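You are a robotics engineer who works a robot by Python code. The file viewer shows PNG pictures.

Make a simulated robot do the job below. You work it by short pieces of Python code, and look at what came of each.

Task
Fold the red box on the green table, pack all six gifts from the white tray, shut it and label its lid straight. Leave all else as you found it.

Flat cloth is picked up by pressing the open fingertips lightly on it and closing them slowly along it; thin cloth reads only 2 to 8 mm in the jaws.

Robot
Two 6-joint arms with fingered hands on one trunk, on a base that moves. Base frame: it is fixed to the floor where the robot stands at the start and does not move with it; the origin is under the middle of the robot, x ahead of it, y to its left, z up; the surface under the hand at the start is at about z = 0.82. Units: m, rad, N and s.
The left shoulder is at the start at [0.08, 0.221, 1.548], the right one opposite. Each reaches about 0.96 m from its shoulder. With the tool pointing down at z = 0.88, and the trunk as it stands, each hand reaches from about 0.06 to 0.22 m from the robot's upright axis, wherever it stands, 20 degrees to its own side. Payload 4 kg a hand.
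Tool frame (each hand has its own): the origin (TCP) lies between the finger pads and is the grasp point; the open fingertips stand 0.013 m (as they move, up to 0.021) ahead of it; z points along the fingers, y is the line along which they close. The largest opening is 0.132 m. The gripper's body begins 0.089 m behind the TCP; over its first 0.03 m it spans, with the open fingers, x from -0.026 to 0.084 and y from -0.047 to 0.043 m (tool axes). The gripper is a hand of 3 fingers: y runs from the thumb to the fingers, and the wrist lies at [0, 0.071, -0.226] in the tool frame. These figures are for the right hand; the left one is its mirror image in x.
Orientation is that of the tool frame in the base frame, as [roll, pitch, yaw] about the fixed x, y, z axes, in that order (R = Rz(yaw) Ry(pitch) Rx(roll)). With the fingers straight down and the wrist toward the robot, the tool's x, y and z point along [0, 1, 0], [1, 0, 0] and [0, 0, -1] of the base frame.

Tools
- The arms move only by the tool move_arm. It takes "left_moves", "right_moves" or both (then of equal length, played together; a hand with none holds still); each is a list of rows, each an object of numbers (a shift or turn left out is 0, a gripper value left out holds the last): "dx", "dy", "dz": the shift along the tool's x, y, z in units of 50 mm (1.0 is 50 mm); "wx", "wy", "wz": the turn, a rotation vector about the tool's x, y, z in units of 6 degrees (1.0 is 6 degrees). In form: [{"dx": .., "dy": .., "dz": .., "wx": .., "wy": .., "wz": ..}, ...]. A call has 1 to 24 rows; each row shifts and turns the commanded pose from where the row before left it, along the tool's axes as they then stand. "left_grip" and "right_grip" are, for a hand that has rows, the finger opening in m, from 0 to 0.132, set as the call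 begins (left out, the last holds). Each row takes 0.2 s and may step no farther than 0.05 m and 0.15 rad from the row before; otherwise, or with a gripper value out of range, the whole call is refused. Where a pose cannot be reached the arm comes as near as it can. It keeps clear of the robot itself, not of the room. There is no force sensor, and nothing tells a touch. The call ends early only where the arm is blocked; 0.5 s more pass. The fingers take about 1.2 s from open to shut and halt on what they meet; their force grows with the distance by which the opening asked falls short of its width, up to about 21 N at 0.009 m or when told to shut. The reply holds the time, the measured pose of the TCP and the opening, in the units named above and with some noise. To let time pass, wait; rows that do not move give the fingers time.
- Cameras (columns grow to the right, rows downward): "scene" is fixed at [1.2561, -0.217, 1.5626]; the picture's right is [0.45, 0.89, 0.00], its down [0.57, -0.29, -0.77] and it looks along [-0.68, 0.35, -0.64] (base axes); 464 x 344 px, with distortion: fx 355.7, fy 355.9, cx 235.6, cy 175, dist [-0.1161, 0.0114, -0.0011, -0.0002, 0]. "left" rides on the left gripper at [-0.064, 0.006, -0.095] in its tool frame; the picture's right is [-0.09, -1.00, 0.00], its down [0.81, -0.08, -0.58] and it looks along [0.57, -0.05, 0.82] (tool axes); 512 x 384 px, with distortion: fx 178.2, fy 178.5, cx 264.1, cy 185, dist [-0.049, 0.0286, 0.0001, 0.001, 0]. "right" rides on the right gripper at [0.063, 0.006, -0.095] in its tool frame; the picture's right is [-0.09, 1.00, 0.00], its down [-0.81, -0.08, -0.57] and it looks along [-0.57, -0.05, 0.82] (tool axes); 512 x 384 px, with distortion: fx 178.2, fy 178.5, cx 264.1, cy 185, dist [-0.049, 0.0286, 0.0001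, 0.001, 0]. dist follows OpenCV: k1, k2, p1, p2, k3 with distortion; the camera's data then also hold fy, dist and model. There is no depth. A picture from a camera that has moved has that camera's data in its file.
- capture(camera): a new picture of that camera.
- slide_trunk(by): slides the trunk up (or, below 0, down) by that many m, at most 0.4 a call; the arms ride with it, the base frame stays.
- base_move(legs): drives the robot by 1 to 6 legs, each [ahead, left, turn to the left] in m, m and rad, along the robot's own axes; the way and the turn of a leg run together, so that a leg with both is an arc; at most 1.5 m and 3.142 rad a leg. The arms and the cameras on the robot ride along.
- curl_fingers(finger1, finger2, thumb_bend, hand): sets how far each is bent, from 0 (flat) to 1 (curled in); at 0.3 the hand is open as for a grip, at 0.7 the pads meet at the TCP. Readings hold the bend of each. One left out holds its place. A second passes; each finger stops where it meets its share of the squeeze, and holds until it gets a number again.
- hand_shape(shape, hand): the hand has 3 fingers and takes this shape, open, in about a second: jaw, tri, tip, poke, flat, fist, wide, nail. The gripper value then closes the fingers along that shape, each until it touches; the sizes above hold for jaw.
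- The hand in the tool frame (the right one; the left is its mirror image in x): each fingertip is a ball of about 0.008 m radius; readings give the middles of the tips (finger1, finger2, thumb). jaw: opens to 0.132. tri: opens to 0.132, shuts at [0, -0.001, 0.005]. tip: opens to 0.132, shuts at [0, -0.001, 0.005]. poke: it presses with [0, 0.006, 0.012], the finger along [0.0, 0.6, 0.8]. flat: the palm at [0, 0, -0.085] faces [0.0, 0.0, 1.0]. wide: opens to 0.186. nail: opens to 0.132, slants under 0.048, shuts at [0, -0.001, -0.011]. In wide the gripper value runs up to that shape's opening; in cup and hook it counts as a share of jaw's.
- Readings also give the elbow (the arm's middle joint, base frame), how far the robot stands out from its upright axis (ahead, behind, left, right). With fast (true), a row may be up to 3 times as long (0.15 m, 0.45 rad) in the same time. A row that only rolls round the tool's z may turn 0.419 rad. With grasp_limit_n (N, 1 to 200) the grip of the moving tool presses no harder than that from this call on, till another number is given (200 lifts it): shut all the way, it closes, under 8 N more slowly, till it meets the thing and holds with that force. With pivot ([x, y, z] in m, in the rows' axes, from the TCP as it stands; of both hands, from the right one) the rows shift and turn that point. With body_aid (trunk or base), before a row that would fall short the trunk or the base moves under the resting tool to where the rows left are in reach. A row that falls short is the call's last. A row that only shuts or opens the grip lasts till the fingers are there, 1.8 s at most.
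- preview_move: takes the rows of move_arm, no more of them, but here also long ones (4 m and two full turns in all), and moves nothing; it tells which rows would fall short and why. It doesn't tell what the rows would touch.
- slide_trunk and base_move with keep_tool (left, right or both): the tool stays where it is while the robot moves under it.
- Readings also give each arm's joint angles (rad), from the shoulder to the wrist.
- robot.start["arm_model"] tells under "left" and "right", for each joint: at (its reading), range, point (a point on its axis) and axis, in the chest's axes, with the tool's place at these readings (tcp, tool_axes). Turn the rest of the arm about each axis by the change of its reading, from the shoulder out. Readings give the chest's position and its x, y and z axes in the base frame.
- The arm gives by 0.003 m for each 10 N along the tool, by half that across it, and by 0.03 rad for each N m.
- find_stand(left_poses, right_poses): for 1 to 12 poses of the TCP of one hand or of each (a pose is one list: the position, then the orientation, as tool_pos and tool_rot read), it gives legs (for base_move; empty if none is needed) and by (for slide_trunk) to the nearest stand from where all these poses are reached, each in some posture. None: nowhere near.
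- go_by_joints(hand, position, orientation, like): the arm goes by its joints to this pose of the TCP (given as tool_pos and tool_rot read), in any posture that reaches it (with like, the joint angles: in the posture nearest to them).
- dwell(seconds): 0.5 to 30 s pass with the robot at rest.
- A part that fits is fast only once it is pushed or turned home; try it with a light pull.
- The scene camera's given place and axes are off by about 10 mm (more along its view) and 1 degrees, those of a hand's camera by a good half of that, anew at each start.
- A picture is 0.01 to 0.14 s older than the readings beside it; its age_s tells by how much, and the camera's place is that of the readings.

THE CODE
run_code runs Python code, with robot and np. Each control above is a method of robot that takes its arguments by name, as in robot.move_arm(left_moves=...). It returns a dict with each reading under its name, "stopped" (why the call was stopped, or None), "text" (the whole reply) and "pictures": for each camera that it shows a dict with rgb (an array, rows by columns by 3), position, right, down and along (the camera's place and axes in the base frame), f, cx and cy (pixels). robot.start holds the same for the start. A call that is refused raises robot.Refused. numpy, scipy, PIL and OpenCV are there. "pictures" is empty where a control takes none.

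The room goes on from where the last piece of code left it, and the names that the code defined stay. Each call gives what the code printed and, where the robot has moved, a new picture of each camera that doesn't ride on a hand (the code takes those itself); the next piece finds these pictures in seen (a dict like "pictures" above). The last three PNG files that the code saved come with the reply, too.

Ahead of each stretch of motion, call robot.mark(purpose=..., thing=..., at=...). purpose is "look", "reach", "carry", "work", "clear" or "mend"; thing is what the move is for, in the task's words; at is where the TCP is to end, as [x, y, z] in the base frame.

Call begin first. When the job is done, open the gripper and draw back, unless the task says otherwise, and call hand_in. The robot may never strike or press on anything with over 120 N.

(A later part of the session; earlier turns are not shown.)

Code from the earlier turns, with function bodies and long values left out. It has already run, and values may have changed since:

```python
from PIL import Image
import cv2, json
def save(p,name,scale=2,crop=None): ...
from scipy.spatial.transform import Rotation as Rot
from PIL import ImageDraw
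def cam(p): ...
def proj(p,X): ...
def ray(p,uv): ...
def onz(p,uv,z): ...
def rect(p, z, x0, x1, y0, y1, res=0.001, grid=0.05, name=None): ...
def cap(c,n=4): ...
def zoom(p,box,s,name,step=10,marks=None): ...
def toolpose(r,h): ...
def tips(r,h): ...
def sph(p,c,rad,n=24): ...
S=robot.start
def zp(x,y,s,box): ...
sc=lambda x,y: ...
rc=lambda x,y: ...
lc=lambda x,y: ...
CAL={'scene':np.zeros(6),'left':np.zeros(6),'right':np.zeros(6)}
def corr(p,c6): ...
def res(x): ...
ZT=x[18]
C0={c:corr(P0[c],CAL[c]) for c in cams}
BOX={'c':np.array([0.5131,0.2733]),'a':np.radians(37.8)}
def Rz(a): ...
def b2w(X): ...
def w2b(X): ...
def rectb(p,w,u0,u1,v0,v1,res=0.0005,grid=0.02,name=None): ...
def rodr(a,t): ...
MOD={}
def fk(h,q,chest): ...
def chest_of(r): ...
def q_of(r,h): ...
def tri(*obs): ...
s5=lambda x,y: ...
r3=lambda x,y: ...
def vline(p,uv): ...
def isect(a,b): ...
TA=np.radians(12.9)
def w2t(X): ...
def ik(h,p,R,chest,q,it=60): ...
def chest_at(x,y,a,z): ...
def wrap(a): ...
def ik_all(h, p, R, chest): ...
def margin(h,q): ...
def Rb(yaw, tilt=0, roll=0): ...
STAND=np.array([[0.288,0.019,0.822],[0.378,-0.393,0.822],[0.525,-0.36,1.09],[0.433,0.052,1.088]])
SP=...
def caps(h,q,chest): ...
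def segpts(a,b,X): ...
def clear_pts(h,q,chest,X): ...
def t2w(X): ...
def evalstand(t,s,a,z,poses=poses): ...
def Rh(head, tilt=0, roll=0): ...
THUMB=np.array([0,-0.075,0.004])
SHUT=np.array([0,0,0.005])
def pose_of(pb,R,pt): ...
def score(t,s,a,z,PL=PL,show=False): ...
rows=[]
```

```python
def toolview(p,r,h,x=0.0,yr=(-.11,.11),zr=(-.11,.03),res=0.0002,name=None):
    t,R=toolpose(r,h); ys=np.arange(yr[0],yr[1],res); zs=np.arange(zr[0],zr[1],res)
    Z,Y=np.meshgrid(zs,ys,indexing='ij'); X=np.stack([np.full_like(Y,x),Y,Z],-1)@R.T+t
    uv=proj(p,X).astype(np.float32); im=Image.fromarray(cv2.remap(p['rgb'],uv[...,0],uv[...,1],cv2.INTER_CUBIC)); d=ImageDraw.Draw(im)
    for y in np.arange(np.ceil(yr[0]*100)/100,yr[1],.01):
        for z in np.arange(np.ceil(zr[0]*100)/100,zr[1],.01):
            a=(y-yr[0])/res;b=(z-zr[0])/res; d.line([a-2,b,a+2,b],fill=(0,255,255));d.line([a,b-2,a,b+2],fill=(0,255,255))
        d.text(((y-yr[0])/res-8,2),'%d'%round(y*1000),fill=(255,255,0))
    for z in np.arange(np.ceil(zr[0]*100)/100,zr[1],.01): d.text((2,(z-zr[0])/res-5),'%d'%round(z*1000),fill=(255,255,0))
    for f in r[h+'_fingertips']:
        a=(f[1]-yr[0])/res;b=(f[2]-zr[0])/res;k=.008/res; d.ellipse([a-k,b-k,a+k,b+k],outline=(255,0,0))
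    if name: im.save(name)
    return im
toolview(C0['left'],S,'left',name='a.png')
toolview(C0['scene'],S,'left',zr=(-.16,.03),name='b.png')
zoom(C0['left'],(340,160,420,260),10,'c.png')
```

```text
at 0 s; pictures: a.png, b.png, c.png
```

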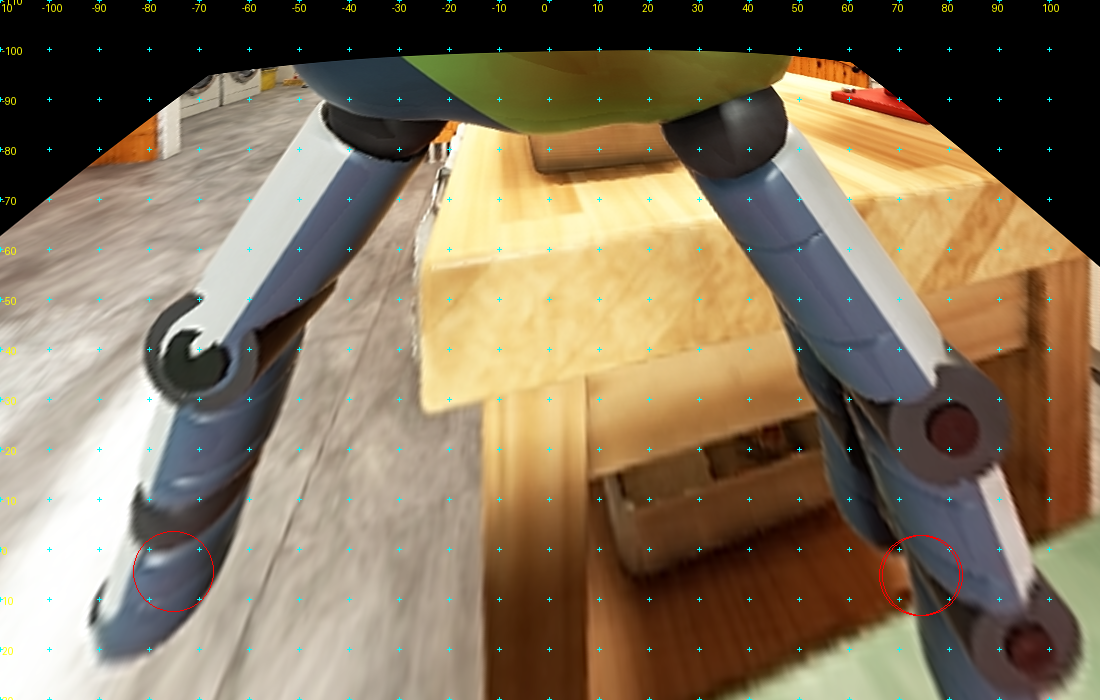

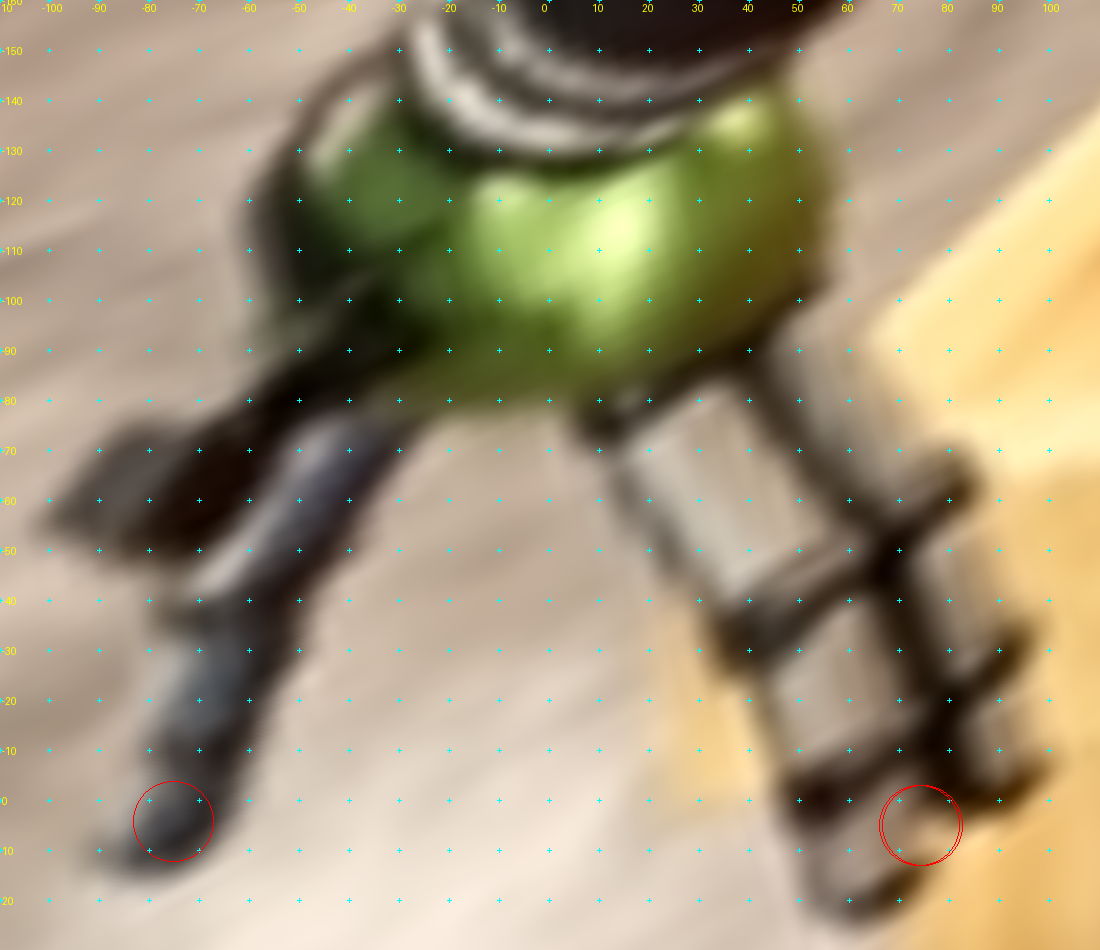

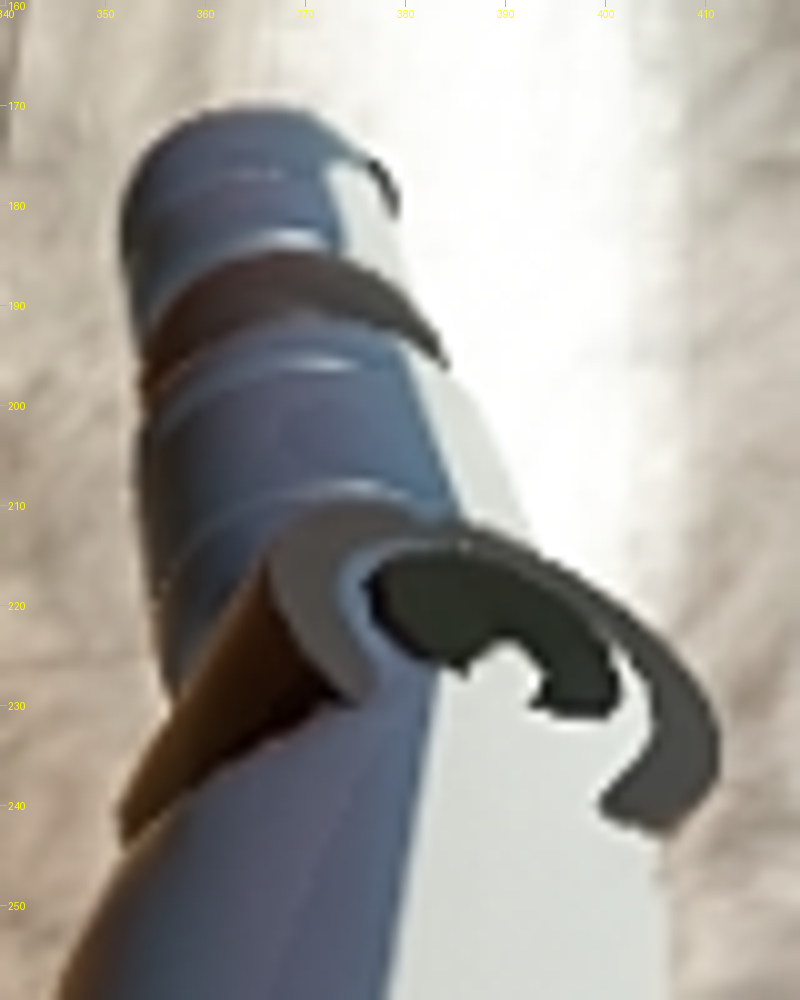

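```python
from scipy.spatial.transform import Slerp
ST={'r':S}; CMD={h:toolpose(S,h) for h in('left','right')}
def upd(r,resync=()):
    if 'left_tool_pos' in r: ST['r']=r
    for h in resync: CMD[h]=toolpose(r,h)
    if r.get('stopped'): print('STOPPED:',r['stopped'])
    return r
def meas(h): return toolpose(ST['r'],h)
def tipl(h,i): return np.array(ST['r'][h+'_fingertips'][i])
def rep(*hs):
    r=ST['r']
    for h in hs or('left','right'):
        p,R=meas(h); e=(p-CMD[h][0])@Rz(BOX['a']); er=Rot.from_matrix(R@CMD[h][1].T).as_rotvec()
        print(h,'tcp(box)',np.round(w2b(p)*1000,1),'err',np.round(e*1000,1),np.round(np.degrees(er@Rz(BOX['a'])),1),'open',r[h+'_opening'],'bend',r[h+'_bend'],'q',np.round(q_of(r,h),2))
        print('    tips(box)',np.round(w2b(tips(r,h))*1000,1).tolist(),'local',np.round(np.array(r[h+'_fingertips'])*1000,1).tolist())
    print('t',r['clock'],'chest',r['chest position'],'base',r['robot x, y, heading'])
def sample(wps,n=None,v=0.03,w=0.11,ease=True,pt=(0,0,0),smooth=0):
    # wps: list of (pos of tool point pt, R), first = start. returns TCP poses of the rows
    pt=np.array(pt,float); Pp=np.array([a for a,b in wps]); Rs=Rot.from_matrix(np.array([b for a,b in wps]))
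    tc=Pp-Rs.apply(pt)
    d=np.maximum.reduce([np.linalg.norm(np.diff(Pp,axis=0),axis=1)/v,np.linalg.norm(np.diff(tc,axis=0),axis=1)/max(v,.03),(Rs[1:]*Rs[:-1].inv()).magnitude()/w])+1e-6
    s=np.r_[0,np.cumsum(d)]
    if n is None: n=max(1,int(np.ceil(s[-1]+(1.5 if ease and s[-1]>2 else 0))))
    wt=np.ones(n)
    if ease and n>=4: wt[0]=wt[-1]=.45; wt[1]=wt[-2]=.85
    T=np.clip(np.cumsum(wt)/wt.sum()*s[-1],0,s[-1])
    pos=np.stack([np.interp(T,s,Pp[:,k]) for k in range(3)],1); RR=Slerp(s,Rs)(T)
    for _ in range(smooth):
        e=np.vstack([Pp[0],pos]); pos[:-1]=(e[:-2]+2*e[1:-1]+e[2:])/4
    return [(pos[i]-RR[i].apply(pt),RR[i].as_matrix()) for i in range(n)]
def here(h,pt=(0,0,0)): return CMD[h][0]+CMD[h][1]@np.array(pt,float),CMD[h][1]
def plan(h,wps,pt=(0,0,0),**k): return sample([here(h,pt)]+[(b2w(p),R) for p,R in wps],pt=pt,**k)
def torows(start,poses):
    p,R=start; rows=[]
    for p2,R2 in poses:
        d=(p2-p)@R/0.05; w=Rot.from_matrix(R.T@R2).as_rotvec()/np.radians(6)
        rows.append({k:float(round(x,5)) for k,x in zip(('dx','dy','dz','wx','wy','wz'),np.r_[d,w])}); p,R=p2,R2
    return rows
def check(h,poses,chest=None,q=None,show=True):
    ch=chest or chest_of(ST['r']); q=q_of(ST['r'],h) if q is None else q; out=[]
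    for p,R in poses:
        q2,e=ik(h,p,R,ch,q); out.append((e,margin(h,q2),np.abs(q2-q).max(),clear_pts(h,q2,ch,SP),abs(q2[4]))); q=q2
    o=np.array(out)
    if show: print(h,len(poses),'rows: ik err %.4f margin %.2f max step %.2f stand clear %.3f (row %d) min|q6| %.2f'%(o[:,0].max(),o[:,1].min(),o[:,2].max(),o[:,3].min(),o[:,3].argmin(),o[:,4].min()),'end q',np.round(q,2))
    return q
def go(left=None,right=None,lg=None,rg=None,**kw):
    n=max(len(left or[]),len(right or[])); D={}
    for h,ps in(('left',left),('right',right)):
        if ps: D[h]=list(ps)+[ps[-1]]*(n-len(ps))
    k=int(np.ceil(n/24)); cuts=np.linspace(0,n,k+1).round().astype(int)
    for a,b in zip(cuts[:-1],cuts[1:]):
        args={h+'_moves':torows(CMD[h],D[h][a:b]) for h in D}
        if a==0:
            if lg is not None: args['left_grip']=lg
            if rg is not None: args['right_grip']=rg
        r=robot.move_arm(**args,**kw); upd(r)
        for h in D: CMD[h]=D[h][b-1]
        if r['stopped']: print(r['text']); break
    return r
def mark(purpose,thing,p): robot.mark(purpose=purpose,thing=thing,at=[float(round(x,3)) for x in p])
def shot(c,n=3): return corr(cap(c,n),CAL[c])
TH7=np.array([0,-0.015,0.006])
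ch1=(chest_of(S)[0]+[0,0,.033],chest_of(S)[1]); ch2=chest_at(.156,.036,np.radians(30),1.582)
old=CMD['left']; CMD['left']=(old[0]+[0,0,.033],old[1])
pl=plan('left',[((-.19,.07,.06),Rh(0,30))],pt=TH7); q=check('left',pl,ch1); q=check('left',pl[-1:],ch2,q)
CMD['left']=old
```

```text
left 14 rows: ik err 0.0103 margin 0.00 max step 0.17 stand clear 0.085 (row 13) min|q6| 1.50 end q [-0.17 -0.42  1.8   0.13 -1.5   0.81]
left 1 rows: ik err 0.0000 margin 0.56 max step 0.80 stand clear 0.085 (row 0) min|q6| 1.44 end q [-0.96 -0.47  1.83  0.16 -1.44  1.07]
at 0 s; pictures: none, as the robot has not moved
```

```python
tgt=b2w((-.19,.07,.06))
mark('reach','red box: front wall',tgt)
r=robot.slide_trunk(by=0.033); upd(r,('left','right')); rep()
pl=plan('left',[((.05,.23,.125),Rh(-30,20)),((-.19,.07,.06),Rh(0,30))],pt=TH7,smooth=2); check('left',pl)
pv=robot.preview_move(left_moves=torows(CMD['left'],pl)); print(pv['text'])
```

```text
left tcp(box) [102.1 272.4 131.9] err [0. 0. 0.] [0. 0. 0.] open 0.1318 bend [0.3, 0.3, 0.3] q [ 0.67  0.44  1.01 -0.45 -1.99 -0.74]
    tips(box) [[153.2, 217.6, 126.8], [168.6, 236.8, 126.6], [42.6, 318.6, 127.7]] local [[-11.9, 74.0, 5.0], [12.7, 74.4, 5.1], [0.1, -75.3, 4.3]]
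right tcp(box) [ -77.5 -176.2  210.3] err [0. 0. 0.] [0. 0. 0.] open 0.1319 bend [0.3, 0.3, 0.3] q [-0.51  0.8   0.62  0.35 -2.03  0.56]
    tips(box) [[-12.1, -212.3, 205.2], [-26.3, -230.6, 205.4], [-137.3, -130.5, 206.6]] local [[11.6, 73.8, 4.8], [-11.6, 73.8, 4.7], [-0.6, -75.3, 4.0]]
t 1.2 chest [0.0042, 0.0034, 1.5801] base [0.0014, -0.0003, 0.005]
left 15 rows: ik err 0.0000 margin 0.01 max step 0.16 stand clear 0.085 (row 14) min|q6| 1.51 end q [-0.17 -0.42  1.81  0.13 -1.51  0.81]
every row is in reach
left fingertips at the last pose, as now bent (base frame): [[0.389, 0.247, 0.925], [0.374, 0.266, 0.925], [0.279, 0.178, 0.851]]
at 1 s; pictures: scene
```

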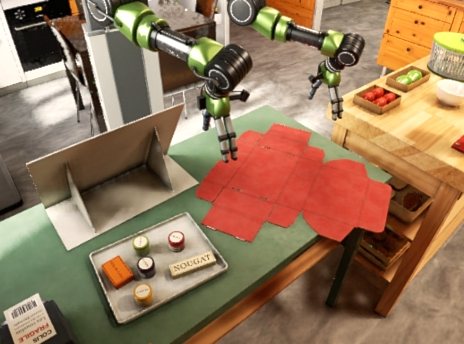

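```python
go(left=pl); rep('left')
L1=shot('left'); S1=ST['r']
r=robot.base_move(legs=[[0.16,-0.005,0.519]],keep_tool='left'); print(r['text']); upd(r,('right',)); rep()
save(L1,'a.png',2); R1=shot('right'); save(R1,'b.png',2); save(shot('scene'),'c.png',3)
```

```text
left tcp(box) [-181.1   69.6   71. ] err [-1.1 -0.4 -1.7] [ 0.2 -0.1 -0. ] open 0.1318 bend [0.3, 0.3, 0.3] q [-0.18 -0.43  1.81  0.12 -1.5   0.82]
    tips(box) [[-114.6, 57.6, 103.8], [-114.2, 82.2, 104.0], [-244.1, 69.9, 29.5]] local [[-11.9, 74.0, 5.0], [12.7, 74.4, 5.1], [0.1, -75.3, 4.3]]
t 5.4 chest [0.0032, 0.0015, 1.5791] base [0.0014, -0.0003, 0.005]
clock: 10.1
left_tool_pos: [0.3255, 0.2212, 0.8893]
left_tool_rot: [2.615, -0.001, 2.241]
left_opening: 0.1318
left_shape: jaw
left_bend: [0.3, 0.3, 0.3]
left_fingertips: [[-0.0119, 0.074, 0.005], [0.0127, 0.0744, 0.0051], [0.0001, -0.0753, 0.0043]]
left_joint angles: [-0.977, -0.469, 0.0, 1.834, 0.154, -1.443, 1.094]
left_elbow: [-0.0121, 0.3254, 1.2299]
right_tool_pos: [0.5952, 0.395, 1.0292]
right_tool_rot: [-3.139, 0.001, 2.1]
right_opening: 0.1319
right_shape: jaw
right_bend: [0.3, 0.3, 0.3]
right_fingertips: [[0.0116, 0.0738, 0.0048], [-0.0116, 0.0738, 0.0047], [-0.0006, -0.0753, 0.004]]
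right_joint angles: [-0.508, 0.806, 0.0, 0.607, 0.354, -2.021, 0.564]
right_elbow: [0.49, 0.1431, 1.3465]
trunk travel left (down, up): [-0.832, 0.008]
robot x, y, heading: [0.154, 0.0349, 0.528]
stands out: [0.698, 0.29, 0.411, 0.317]
chest position: [0.1567, 0.0396, 1.58]
chest axes: [[0.8632, 0.5049, -0.0021], [-0.5049, 0.8632, -0.001], [0.0013, 0.0019, 1.0]]
left tcp(box) [-180.2   74.8   70. ] err [-0.2  4.8 -2.7] [ 0.1 -0.2  0.6] open 0.1318 bend [0.3, 0.3, 0.3] q [-0.98 -0.47  1.83  0.15 -1.44  1.09]
    tips(box) [[-113.6, 63.6, 102.9], [-113.4, 88.2, 103.0], [-243.1, 74.3, 28.4]] local [[-11.9, 74.0, 5.0], [12.7, 74.4, 5.1], [0.1, -75.3, 4.3]]
right tcp(box) [139.5  46.8 209.9] err [0. 0. 0.] [0. 0. 0.] open 0.1319 bend [0.3, 0.3, 0.3] q [-0.51  0.81  0.61  0.35 -2.02  0.56]
    tips(box) [[214.1, 48.7, 204.9], [211.1, 25.7, 205.0], [64.7, 56.0, 206.1]] local [[11.6, 73.8, 4.8], [-11.6, 73.8, 4.7], [-0.6, -75.3, 4.0]]
t 10.1 chest [0.1567, 0.0396, 1.58] base [0.154, 0.0349, 0.528]
at 10 s; pictures: scene, a.png, b.png, c.png
```

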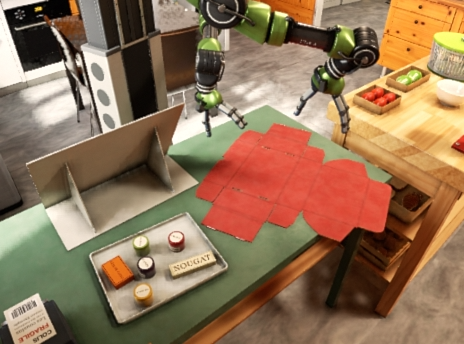

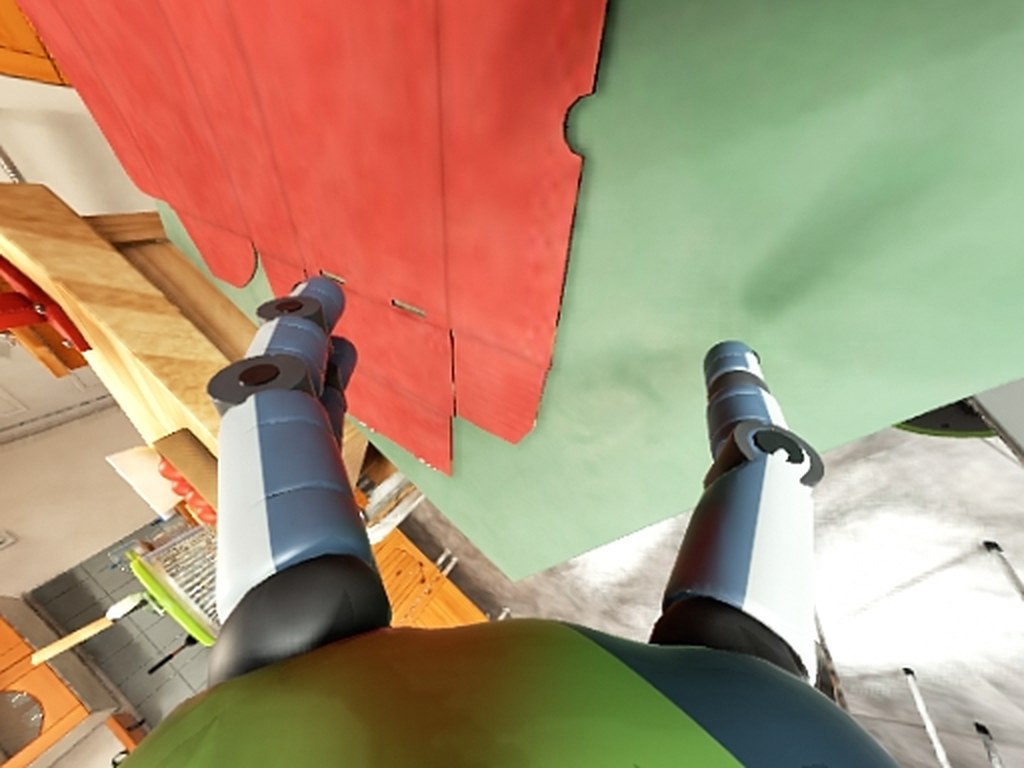

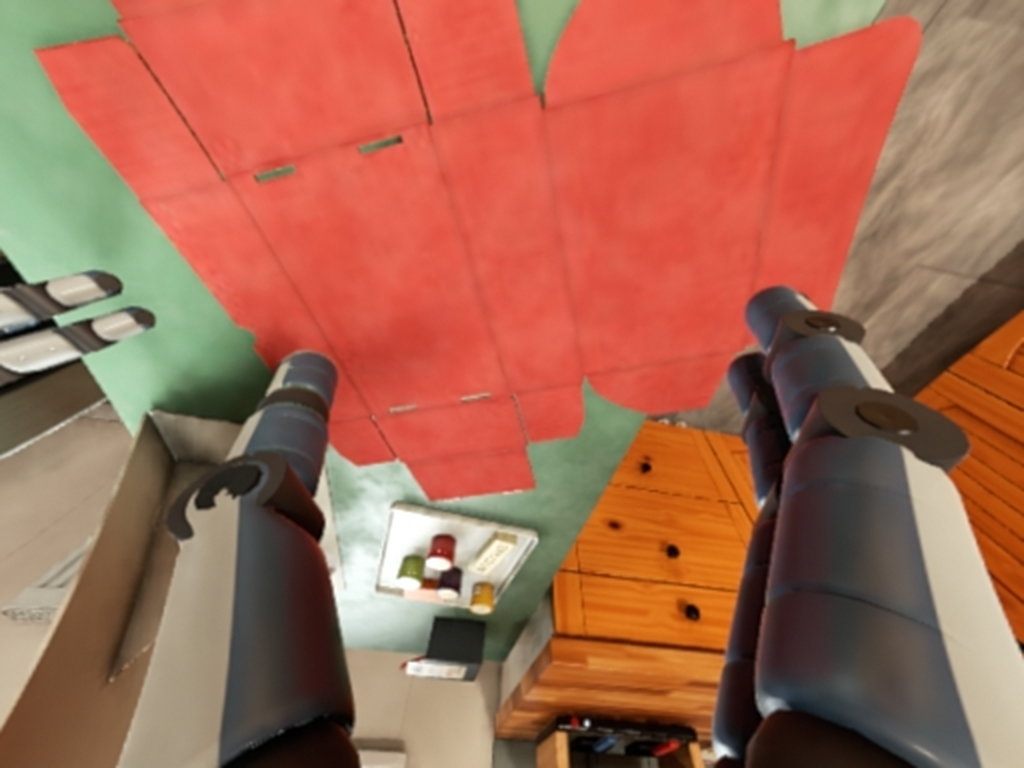

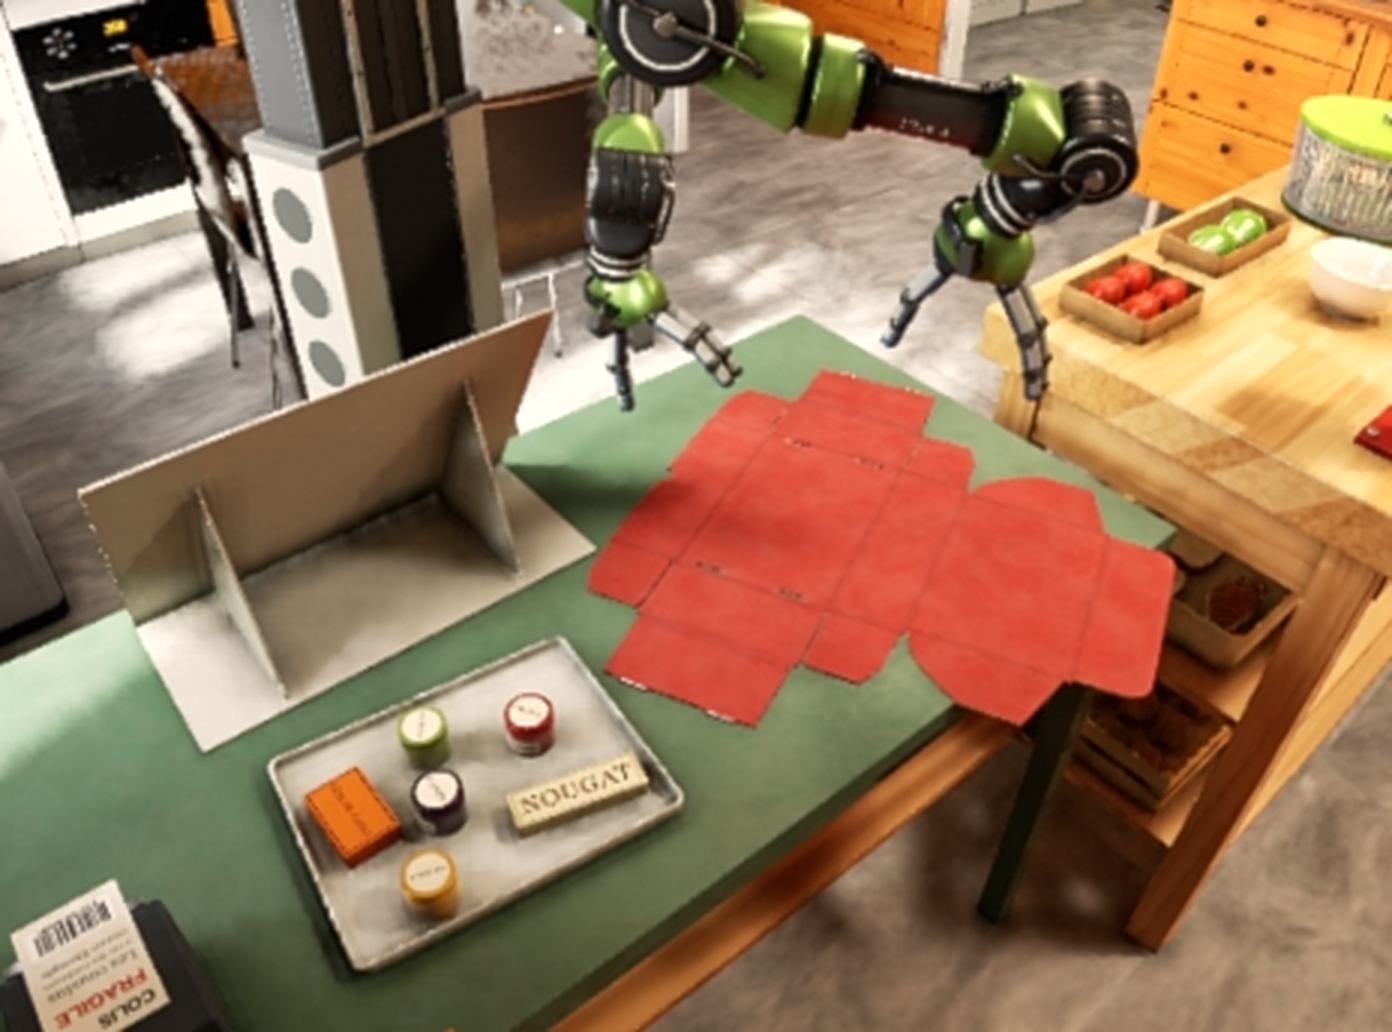

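```python
CMD['left']=meas('left')
TK=0.0018
DIM=dict(U=.081,V=.1245,VE=.122,H=.0795,HS=.080,SP=.006,HI=.0775,LID=.161,VL=.113,TUCK=.074,DUST=.070)
ANG=dict(F=0,B=0,lid=0,tuck=0,dL=0,dR=0,eFL=0,eFR=0,eBL=0,eBR=0,sL=0,sR=0,iL=0,iR=0)
def hinge(T,o,ax,deg):
    R,t=T; Rr=rodr(np.array(ax,float),np.radians(deg)); o=np.array(o,float)
    return R@Rr, t+R@(o-Rr@o)
def panels(A=None,**kw):
    A=dict(ANG if A is None else A,**kw); D=DIM; U,V,VE,H=D['U'],D['V'],D['VE'],D['H']; z=TK/2; out={}
    def put(n,T,pts): out[n]=np.array([[a,b,z] for a,b in pts])@T[0].T+T[1]
    I=(np.eye(3),np.zeros(3)); put('base',I,[(-U,-V),(U,-V),(U,V),(-U,V)])
    for n,s in(('F',-1),('B',1)):
        T=hinge(I,[s*U,0,z],[0,-s,0],A[n]); put(n,T,[(s*U,-VE),(s*(U+H),-VE),(s*(U+H),VE),(s*U,VE)])
        for m,k in(('L',1),('R',-1)):
            Te=hinge(T,[0,k*VE,z],[k,0,0],A['e'+n+m]); put('e'+n+m,Te,[(s*.086,k*VE),(s*.086,k*.196),(s*.09,k*.2),(s*.144,k*.2),(s*.156,k*.175),(s*.159,k*VE)])
        if n=='B':
            u1=U+H; u2=u1+D['LID']; VL=D['VL']; Tl=hinge(T,[u1,0,z],[0,-1,0],A['lid']); put('lid',Tl,[(u1,-VL),(u2,-VL),(u2,VL),(u1,VL)])
            Tt=hinge(Tl,[u2,0,z],[0,-1,0],A['tuck']); u3=u2+D['TUCK']; put('tuck',Tt,[(u2,-.109),(u3-.02,-.109),(u3-.006,-.103),(u3,-.089),(u3,.089),(u3-.006,.103),(u3-.02,.109),(u2,.109)])
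            for m,k in(('L',1),('R',-1)):
                Td=hinge(Tl,[0,k*VL,z],[k,0,0],A['d'+m]); put('d'+m,Td,[(.163,k*VL),(.166,k*.128),(.175,k*.143),(.195,k*.161),(.231,k*.183),(.291,k*.183),(.315,k*VL)])
    for m,k in(('L',1),('R',-1)):
        T=hinge(I,[0,k*V,z],[k,0,0],A['s'+m]); v1=V+D['HS']; put('s'+m,T,[(-.084,k*V),(-.084,k*v1),(.084,k*v1),(.084,k*V)])
        T=hinge(T,[0,k*v1,z],[k,0,0],A['i'+m]/2); v2=v1+D['SP']; T=hinge(T,[0,k*v2,z],[k,0,0],A['i'+m]/2); v3=v2+D['HI']
        put('i'+m,T,[(-.08,k*v2),(-.0775,k*v3),(-.058,k*v3),(-.057,k*(v3+.003)),(-.031,k*(v3+.003)),(-.03,k*v3),(.03,k*v3),(.031,k*(v3+.003)),(.057,k*(v3+.003)),(.058,k*v3),(.0775,k*v3),(.08,k*v2)])
    return out
def overlay(p,name,box=None,s=2,A=None,extra=None,tipsof=(),only=None,**kw):
    box=box or(0,0,p['rgb'].shape[1],p['rgb'].shape[0])
    im=Image.fromarray(p['rgb']).crop(box); im=im.resize((im.width*s,im.height*s),Image.BICUBIC); d=ImageDraw.Draw(im)
    px=lambda uv:(uv-box[:2]+.5)*s
    for n,Q in panels(A,**kw).items():
        if only is not None and n not in only: continue
        for a,b in zip(Q,np.roll(Q,-1,0)):
            m=max(2,int(np.linalg.norm(b-a)/.006)); uv=px(proj(p,b2w(np.linspace(a,b,m))))
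            for x,y in uv: d.ellipse([x-.8,y-.8,x+.8,y+.8],fill=(0,255,255))
    for h in tipsof:
        for c in tips(ST['r'],h):
            for x,y in px(sph(p,c,.008,14)): d.ellipse([x-.8,y-.8,x+.8,y+.8],fill=(255,255,0))
    if extra is not None:
        for x,y in px(proj(p,np.array(extra))): d.line([x-4,y,x+4,y],fill=(255,255,0));d.line([x,y-4,x,y+4],fill=(255,255,0))
    im.save(name); return im
SC1=shot('scene',4); L2=shot('left'); R1=shot('right')
overlay(SC1,'a.png',(180,80,410,260),6,tipsof=('left','right'))
overlay(L2,'b.png',(0,0,400,300),3,tipsof=('left',))
overlay(R1,'c.png',(0,0,480,300),3,tipsof=('left','right'))
```

```text
at 10 s; pictures: a.png, b.png, c.png
```

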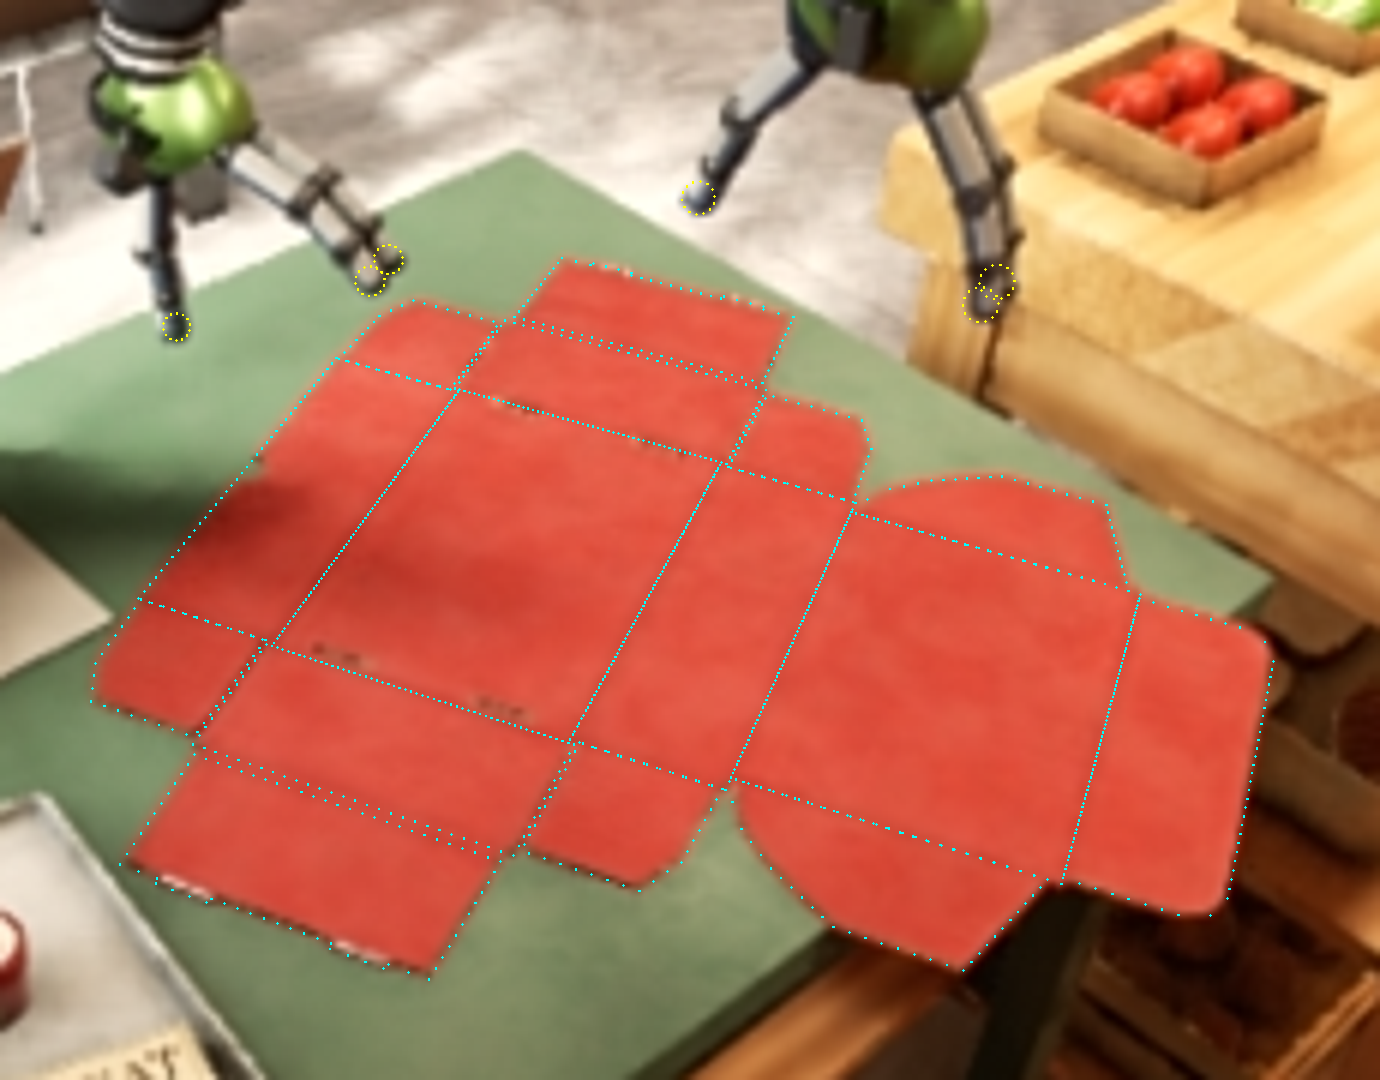

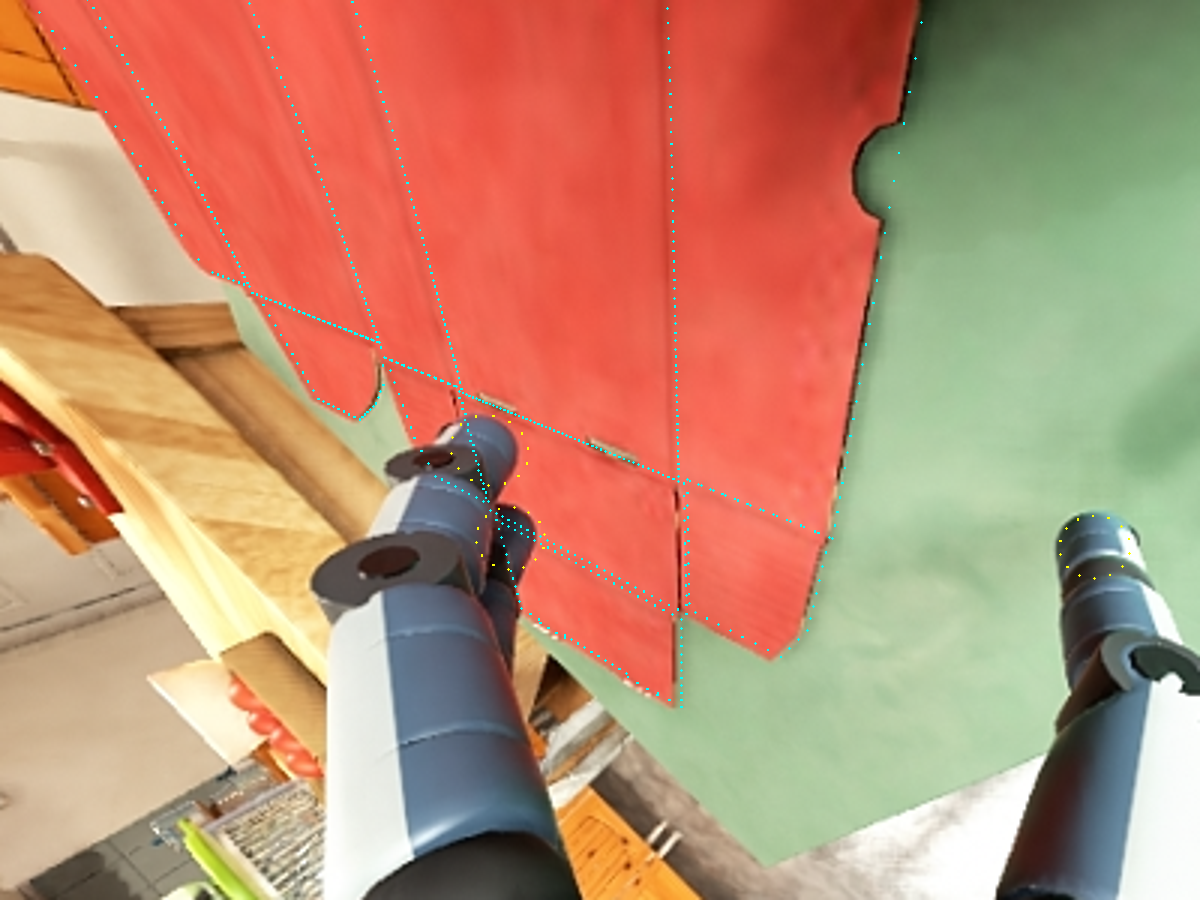

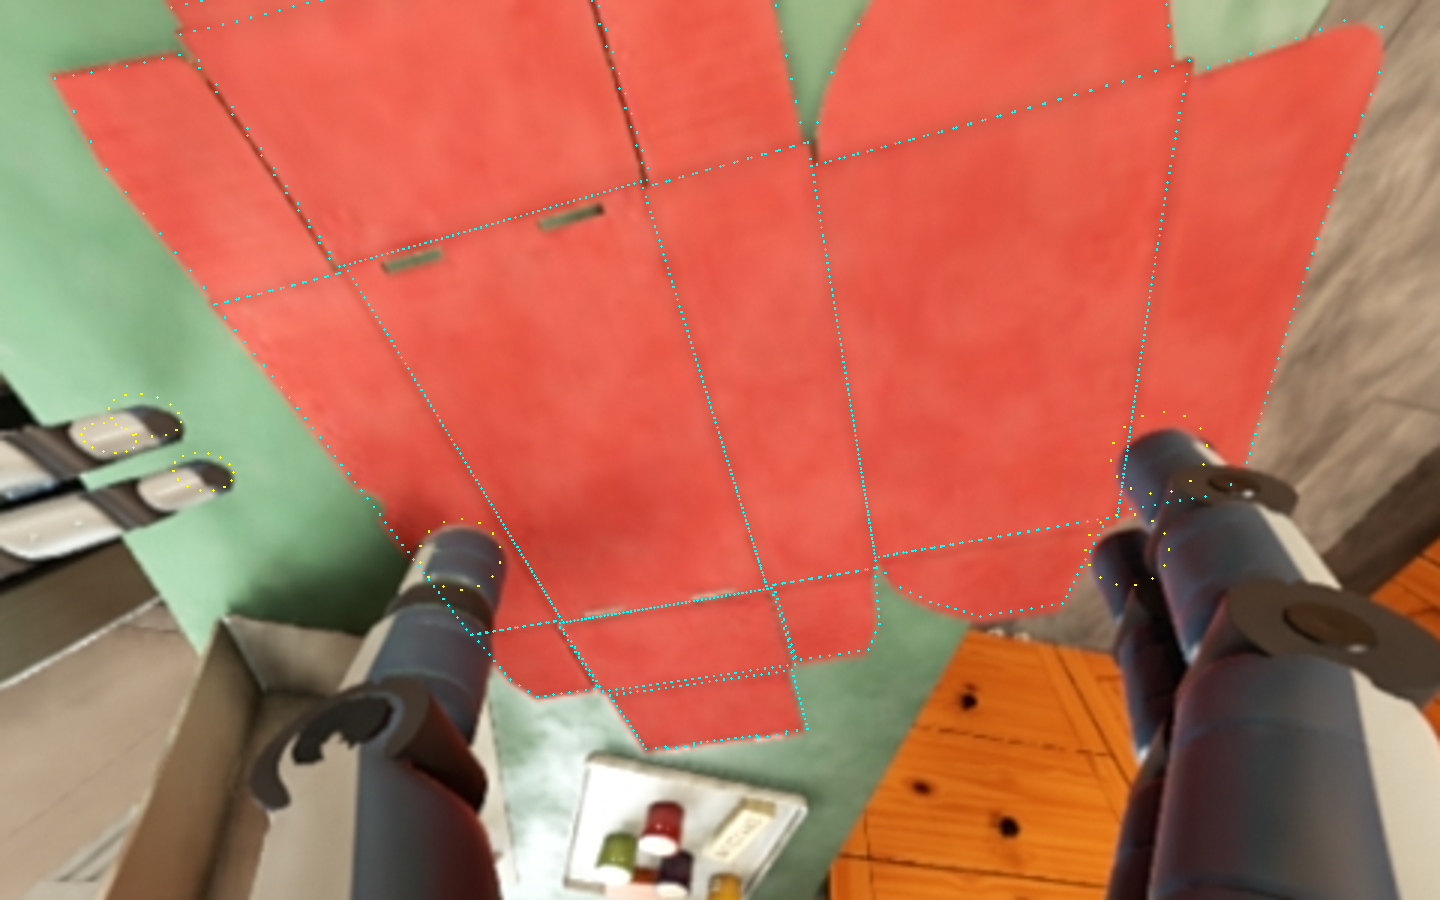

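```python
TIP=np.array([0,0,0.0095])
pr=plan('right',[((.06,-.04,.11),Rh(60,3)),((.04,-.06,.05),Rh(80,0)),((.04,-.06,.02),Rh(80,0))],pt=TIP,smooth=1); q=check('right',pr)
print(robot.preview_move(right_moves=torows(CMD['right'],pr))['text'])
for hd,tl in((80,0),(90,0),(90,10),(100,5)):
    check('right',[pose_of((.04,-.06,.01),Rh(hd,tl),TIP)],q=q)
```

```text
right 17 rows: ik err 0.0316 margin 0.00 max step 0.12 stand clear 0.083 (row 15) min|q6| 1.59 end q [-0.58  0.4   0.74 -0.55 -1.59 -0.83]
right hand would fall short: row 1, 2, 3, 4, 5, 6, 7, 8, 9, 10, 11, 16, 17 (row 1: joint 5 at its end (1 is at the shoulder); short by 0.006 m and 0.035 rad; another posture of the arm reaches the last pose; with body_aid the robot looks for a place from which the rows are in reach)
right fingertips at the last pose, as now bent (base frame): [[0.537, 0.307, 0.845], [0.558, 0.318, 0.845], [0.617, 0.181, 0.846]]
right 1 rows: ik err 0.0000 margin 0.46 max step 0.08 stand clear 0.092 (row 0) min|q6| 1.55 end q [-0.58  0.43  0.66 -0.55 -1.55 -0.81]
right 1 rows: ik err 0.0000 margin 0.51 max step 0.11 stand clear 0.079 (row 0) min|q6| 1.50 end q [-0.59  0.38  0.74 -0.62 -1.5  -0.94]
right 1 rows: ik err 0.0000 margin 0.58 max step 0.23 stand clear 0.059 (row 0) min|q6| 1.43 end q [-0.51  0.29  0.9  -0.49 -1.43 -1.07]
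right 1 rows: ik err 0.0000 margin 0.61 max step 0.31 stand clear 0.059 (row 0) min|q6| 1.39 end q [-0.56  0.3   0.88 -0.6  -1.39 -1.15]
at 10 s; pictures: scene
```

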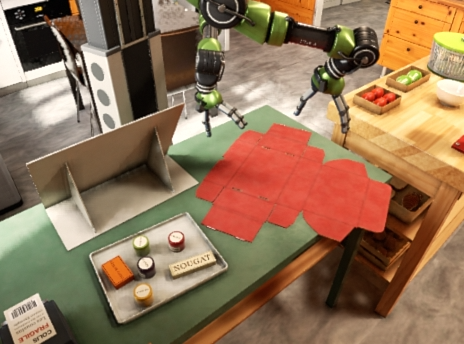

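```python
for hd,tl in((80,0),(90,0),(90,4)):
    pr=plan('right',[((.125,.015,.175),Rh(15,16)),((.06,-.05,.10),Rh(hd-15,10)),((.04,-.06,.045),Rh(hd,tl)),((.04,-.06,.02),Rh(hd,tl))],pt=TIP,smooth=1); q=check('right',pr)
    print(robot.preview_move(right_moves=torows(CMD['right'],pr))['text'])
```

```text
right 18 rows: ik err 0.0162 margin 0.00 max step 0.14 stand clear 0.082 (row 14) min|q6| 1.59 end q [-0.58  0.4   0.74 -0.55 -1.59 -0.83]
right hand would fall short: row 1, 2, 3, 4, 5, 6, 7, 8, 9, 10, 11, 12, 13, 15, 16, 17, 18 (row 1: joint 5 at its end (1 is at the shoulder); short by 0.005 m and 0.035 rad; another posture of the arm reaches the last pose; with body_aid the robot looks for a place from which the rows are in reach)
right fingertips at the last pose, as now bent (base frame): [[0.537, 0.307, 0.845], [0.558, 0.318, 0.845], [0.617, 0.181, 0.846]]
right 20 rows: ik err 0.0162 margin 0.00 max step 0.14 stand clear 0.074 (row 18) min|q6| 1.54 end q [-0.59  0.36  0.81 -0.61 -1.54 -0.97]
right hand would fall short: row 1, 2, 3, 4, 5, 6, 7, 8, 9, 10, 11, 12, 13, 15, 17, 18, 19, 20 (row 1: joint 5 at its end (1 is at the shoulder); short by 0.005 m and 0.035 rad; another posture of the arm reaches the last pose; with body_aid the robot looks for a place from which the rows are in reach)
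right fingertips at the last pose, as now bent (base frame): [[0.527, 0.298, 0.845], [0.546, 0.313, 0.845], [0.628, 0.188, 0.846]]
right 19 rows: ik err 0.0163 margin 0.00 max step 0.15 stand clear 0.067 (row 17) min|q6| 1.51 end q [-0.56  0.32  0.88 -0.57 -1.51 -1.02]
right hand would fall short: row 1, 2, 3, 4, 5, 6, 7, 8, 9, 10, 11, 12, 13, 17, 18, 19 (row 1: joint 5 at its end (1 is at the shoulder); short by 0.005 m and 0.035 rad; another posture of the arm reaches the last pose; with body_aid the robot looks for a place from which the rows are in reach)
right fingertips at the last pose, as now bent (base frame): [[0.527, 0.298, 0.85], [0.546, 0.312, 0.85], [0.628, 0.188, 0.841]]
at 10 s; pictures: scene
```

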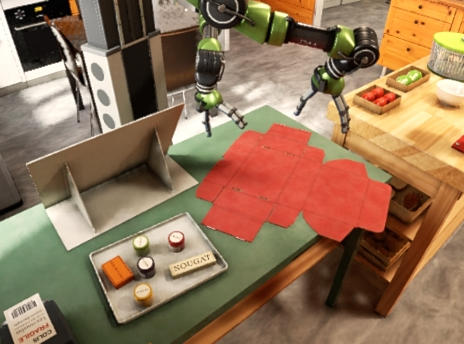

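```python
from scipy.interpolate import PchipInterpolator
def jplan(h,wps,pt=(0,0,0),v=0.035,w=0.12,n=None):
    ch=chest_of(ST['r']); q=q_of(ST['r'],h); q,_=ik(h,*CMD[h],ch,np.clip(q,*MOD[h]['rng'].T)); Q=[q]
    p0,R0,_,_=fk(h,q,ch); dp=CMD[h][0]-p0; dR=Rot.from_matrix(CMD[h][1]@R0.T).as_rotvec()
    for pb,R in wps:
        sol=ik_all(h,*pose_of(pb,R,pt),ch); assert sol,('unreachable',pb)
        Q.append(sol[1])
    Q=np.array(Q); d=np.r_[0,np.cumsum(np.linalg.norm(np.diff(Q,axis=0),axis=1)+1e-6)]
    f=PchipInterpolator(d,Q); dense=[]
    for s in np.linspace(0,d[-1],120):
        p,R,_,_=fk(h,f(s),ch); k=max(0,1-s/d[1]); dense.append((p+k*dp,Rot.from_rotvec(k*dR).as_matrix()@R))
    out=sample(dense,n=n,v=v,w=w); out[-1]=pose_of(*wps[-1],pt); return out
def show(poses,pt=(0,0,0),k=1): print(np.round(np.array([w2b(p+R@np.array(pt)) for p,R in poses[::k]])*1000).astype(int).tolist())
def prev(**k):
    r=robot.preview_move(**{h+'_moves':torows(CMD[h],ps[:24]) for h,ps in k.items()}); print(r['text'].split('fingertips')[0])
pr=jplan('right',[((.04,-.06,.07),Rh(80,0)),((.04,-.06,.02),Rh(85,0))],pt=TIP); check('right',pr); show(pr,TIP); prev(right=pr)
```

```text
right 17 rows: ik err 0.0000 margin 0.03 max step 0.14 stand clear 0.080 (row 14) min|q6| 1.57 end q [-0.58  0.38  0.78 -0.58 -1.57 -0.9 ]
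[[139, 45, 194], [136, 41, 182], [132, 37, 169], [126, 32, 157], [119, 26, 146], [110, 19, 135], [100, 12, 125], [89, 4, 116], [77, -5, 107], [65, -15, 99], [54, -26, 92], [43, -37, 85], [35, -48, 79], [32, -58, 73], [43, -60, 62], [42, -60, 35], [40, -60, 20]]
every row is in reach
right
at 10 s; pictures: scene
```

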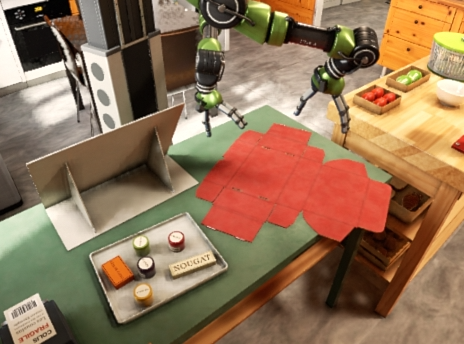

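```python
mark('reach','red box: hold its floor down',pr[-1][0])
go(right=pr,rg=0.035); rep('right')
mark('reach','red box: front wall',b2w((-.16,.07,.015)))
r=robot.hand_shape(shape='nail',hand='left'); upd(r); rep('left')
r=robot.curl_fingers(thumb_bend=0.62,hand='left'); upd(r); rep('left')
L=shot('left'); toolview(L,ST['r'],'left',name='a.png'); save(L,'b.png',2)
overlay(shot('scene'),'c.png',(180,80,410,260),6,tipsof=('left','right'))
```

```text
right tcp(box) [ 37.2 -59.7  30.2] err [-2.8  0.3  0.7] [-0.2 -0.  -0.1] open 0.0341 bend [0.6, 0.6, 0.6] q [-0.59  0.36  0.81 -0.59 -1.58 -0.91]
    tips(box) [[27.7, -33.5, 25.0], [51.6, -34.9, 25.4], [34.4, -86.9, 26.3]] local [[11.8, 25.2, 5.1], [-12.1, 25.9, 4.7], [0.4, -27.4, 4.0]]
t 14.1 chest [0.1562, 0.0382, 1.5804] base [0.1539, 0.0349, 0.528]
left tcp(box) [-180.3   74.4   69.9] err [-0.2 -0.4 -0.1] [0. 0. 0.] open 0.1318 bend [0.3, 0.3, 0.3] q [-0.97 -0.47  1.83  0.15 -1.44  1.09]
    tips(box) [[-113.7, 63.2, 102.8], [-113.6, 87.8, 102.9], [-243.3, 73.9, 28.3]] local [[-11.9, 74.0, 5.0], [12.7, 74.4, 5.1], [0.1, -75.3, 4.3]]
t 15.0 chest [0.1562, 0.0381, 1.5804] base [0.1539, 0.0349, 0.528]
left tcp(box) [-180.3   74.4   69.9] err [-0.2 -0.4 -0.1] [0. 0. 0.] open 0.0835 bend [0.3, 0.3, 0.62] q [-0.97 -0.47  1.83  0.15 -1.44  1.09]
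    tips(box) [[-113.7, 63.2, 102.8], [-113.6, 87.8, 102.9], [-198.3, 73.9, 54.3]] local [[-11.9, 74.0, 5.0], [12.7, 74.4, 5.1], [-0.4, -23.4, 4.4]]
t 16.4 chest [0.1563, 0.0381, 1.5804] base [0.1539, 0.0349, 0.528]
at 16 s; pictures: scene, a.png, b.png, c.png
```

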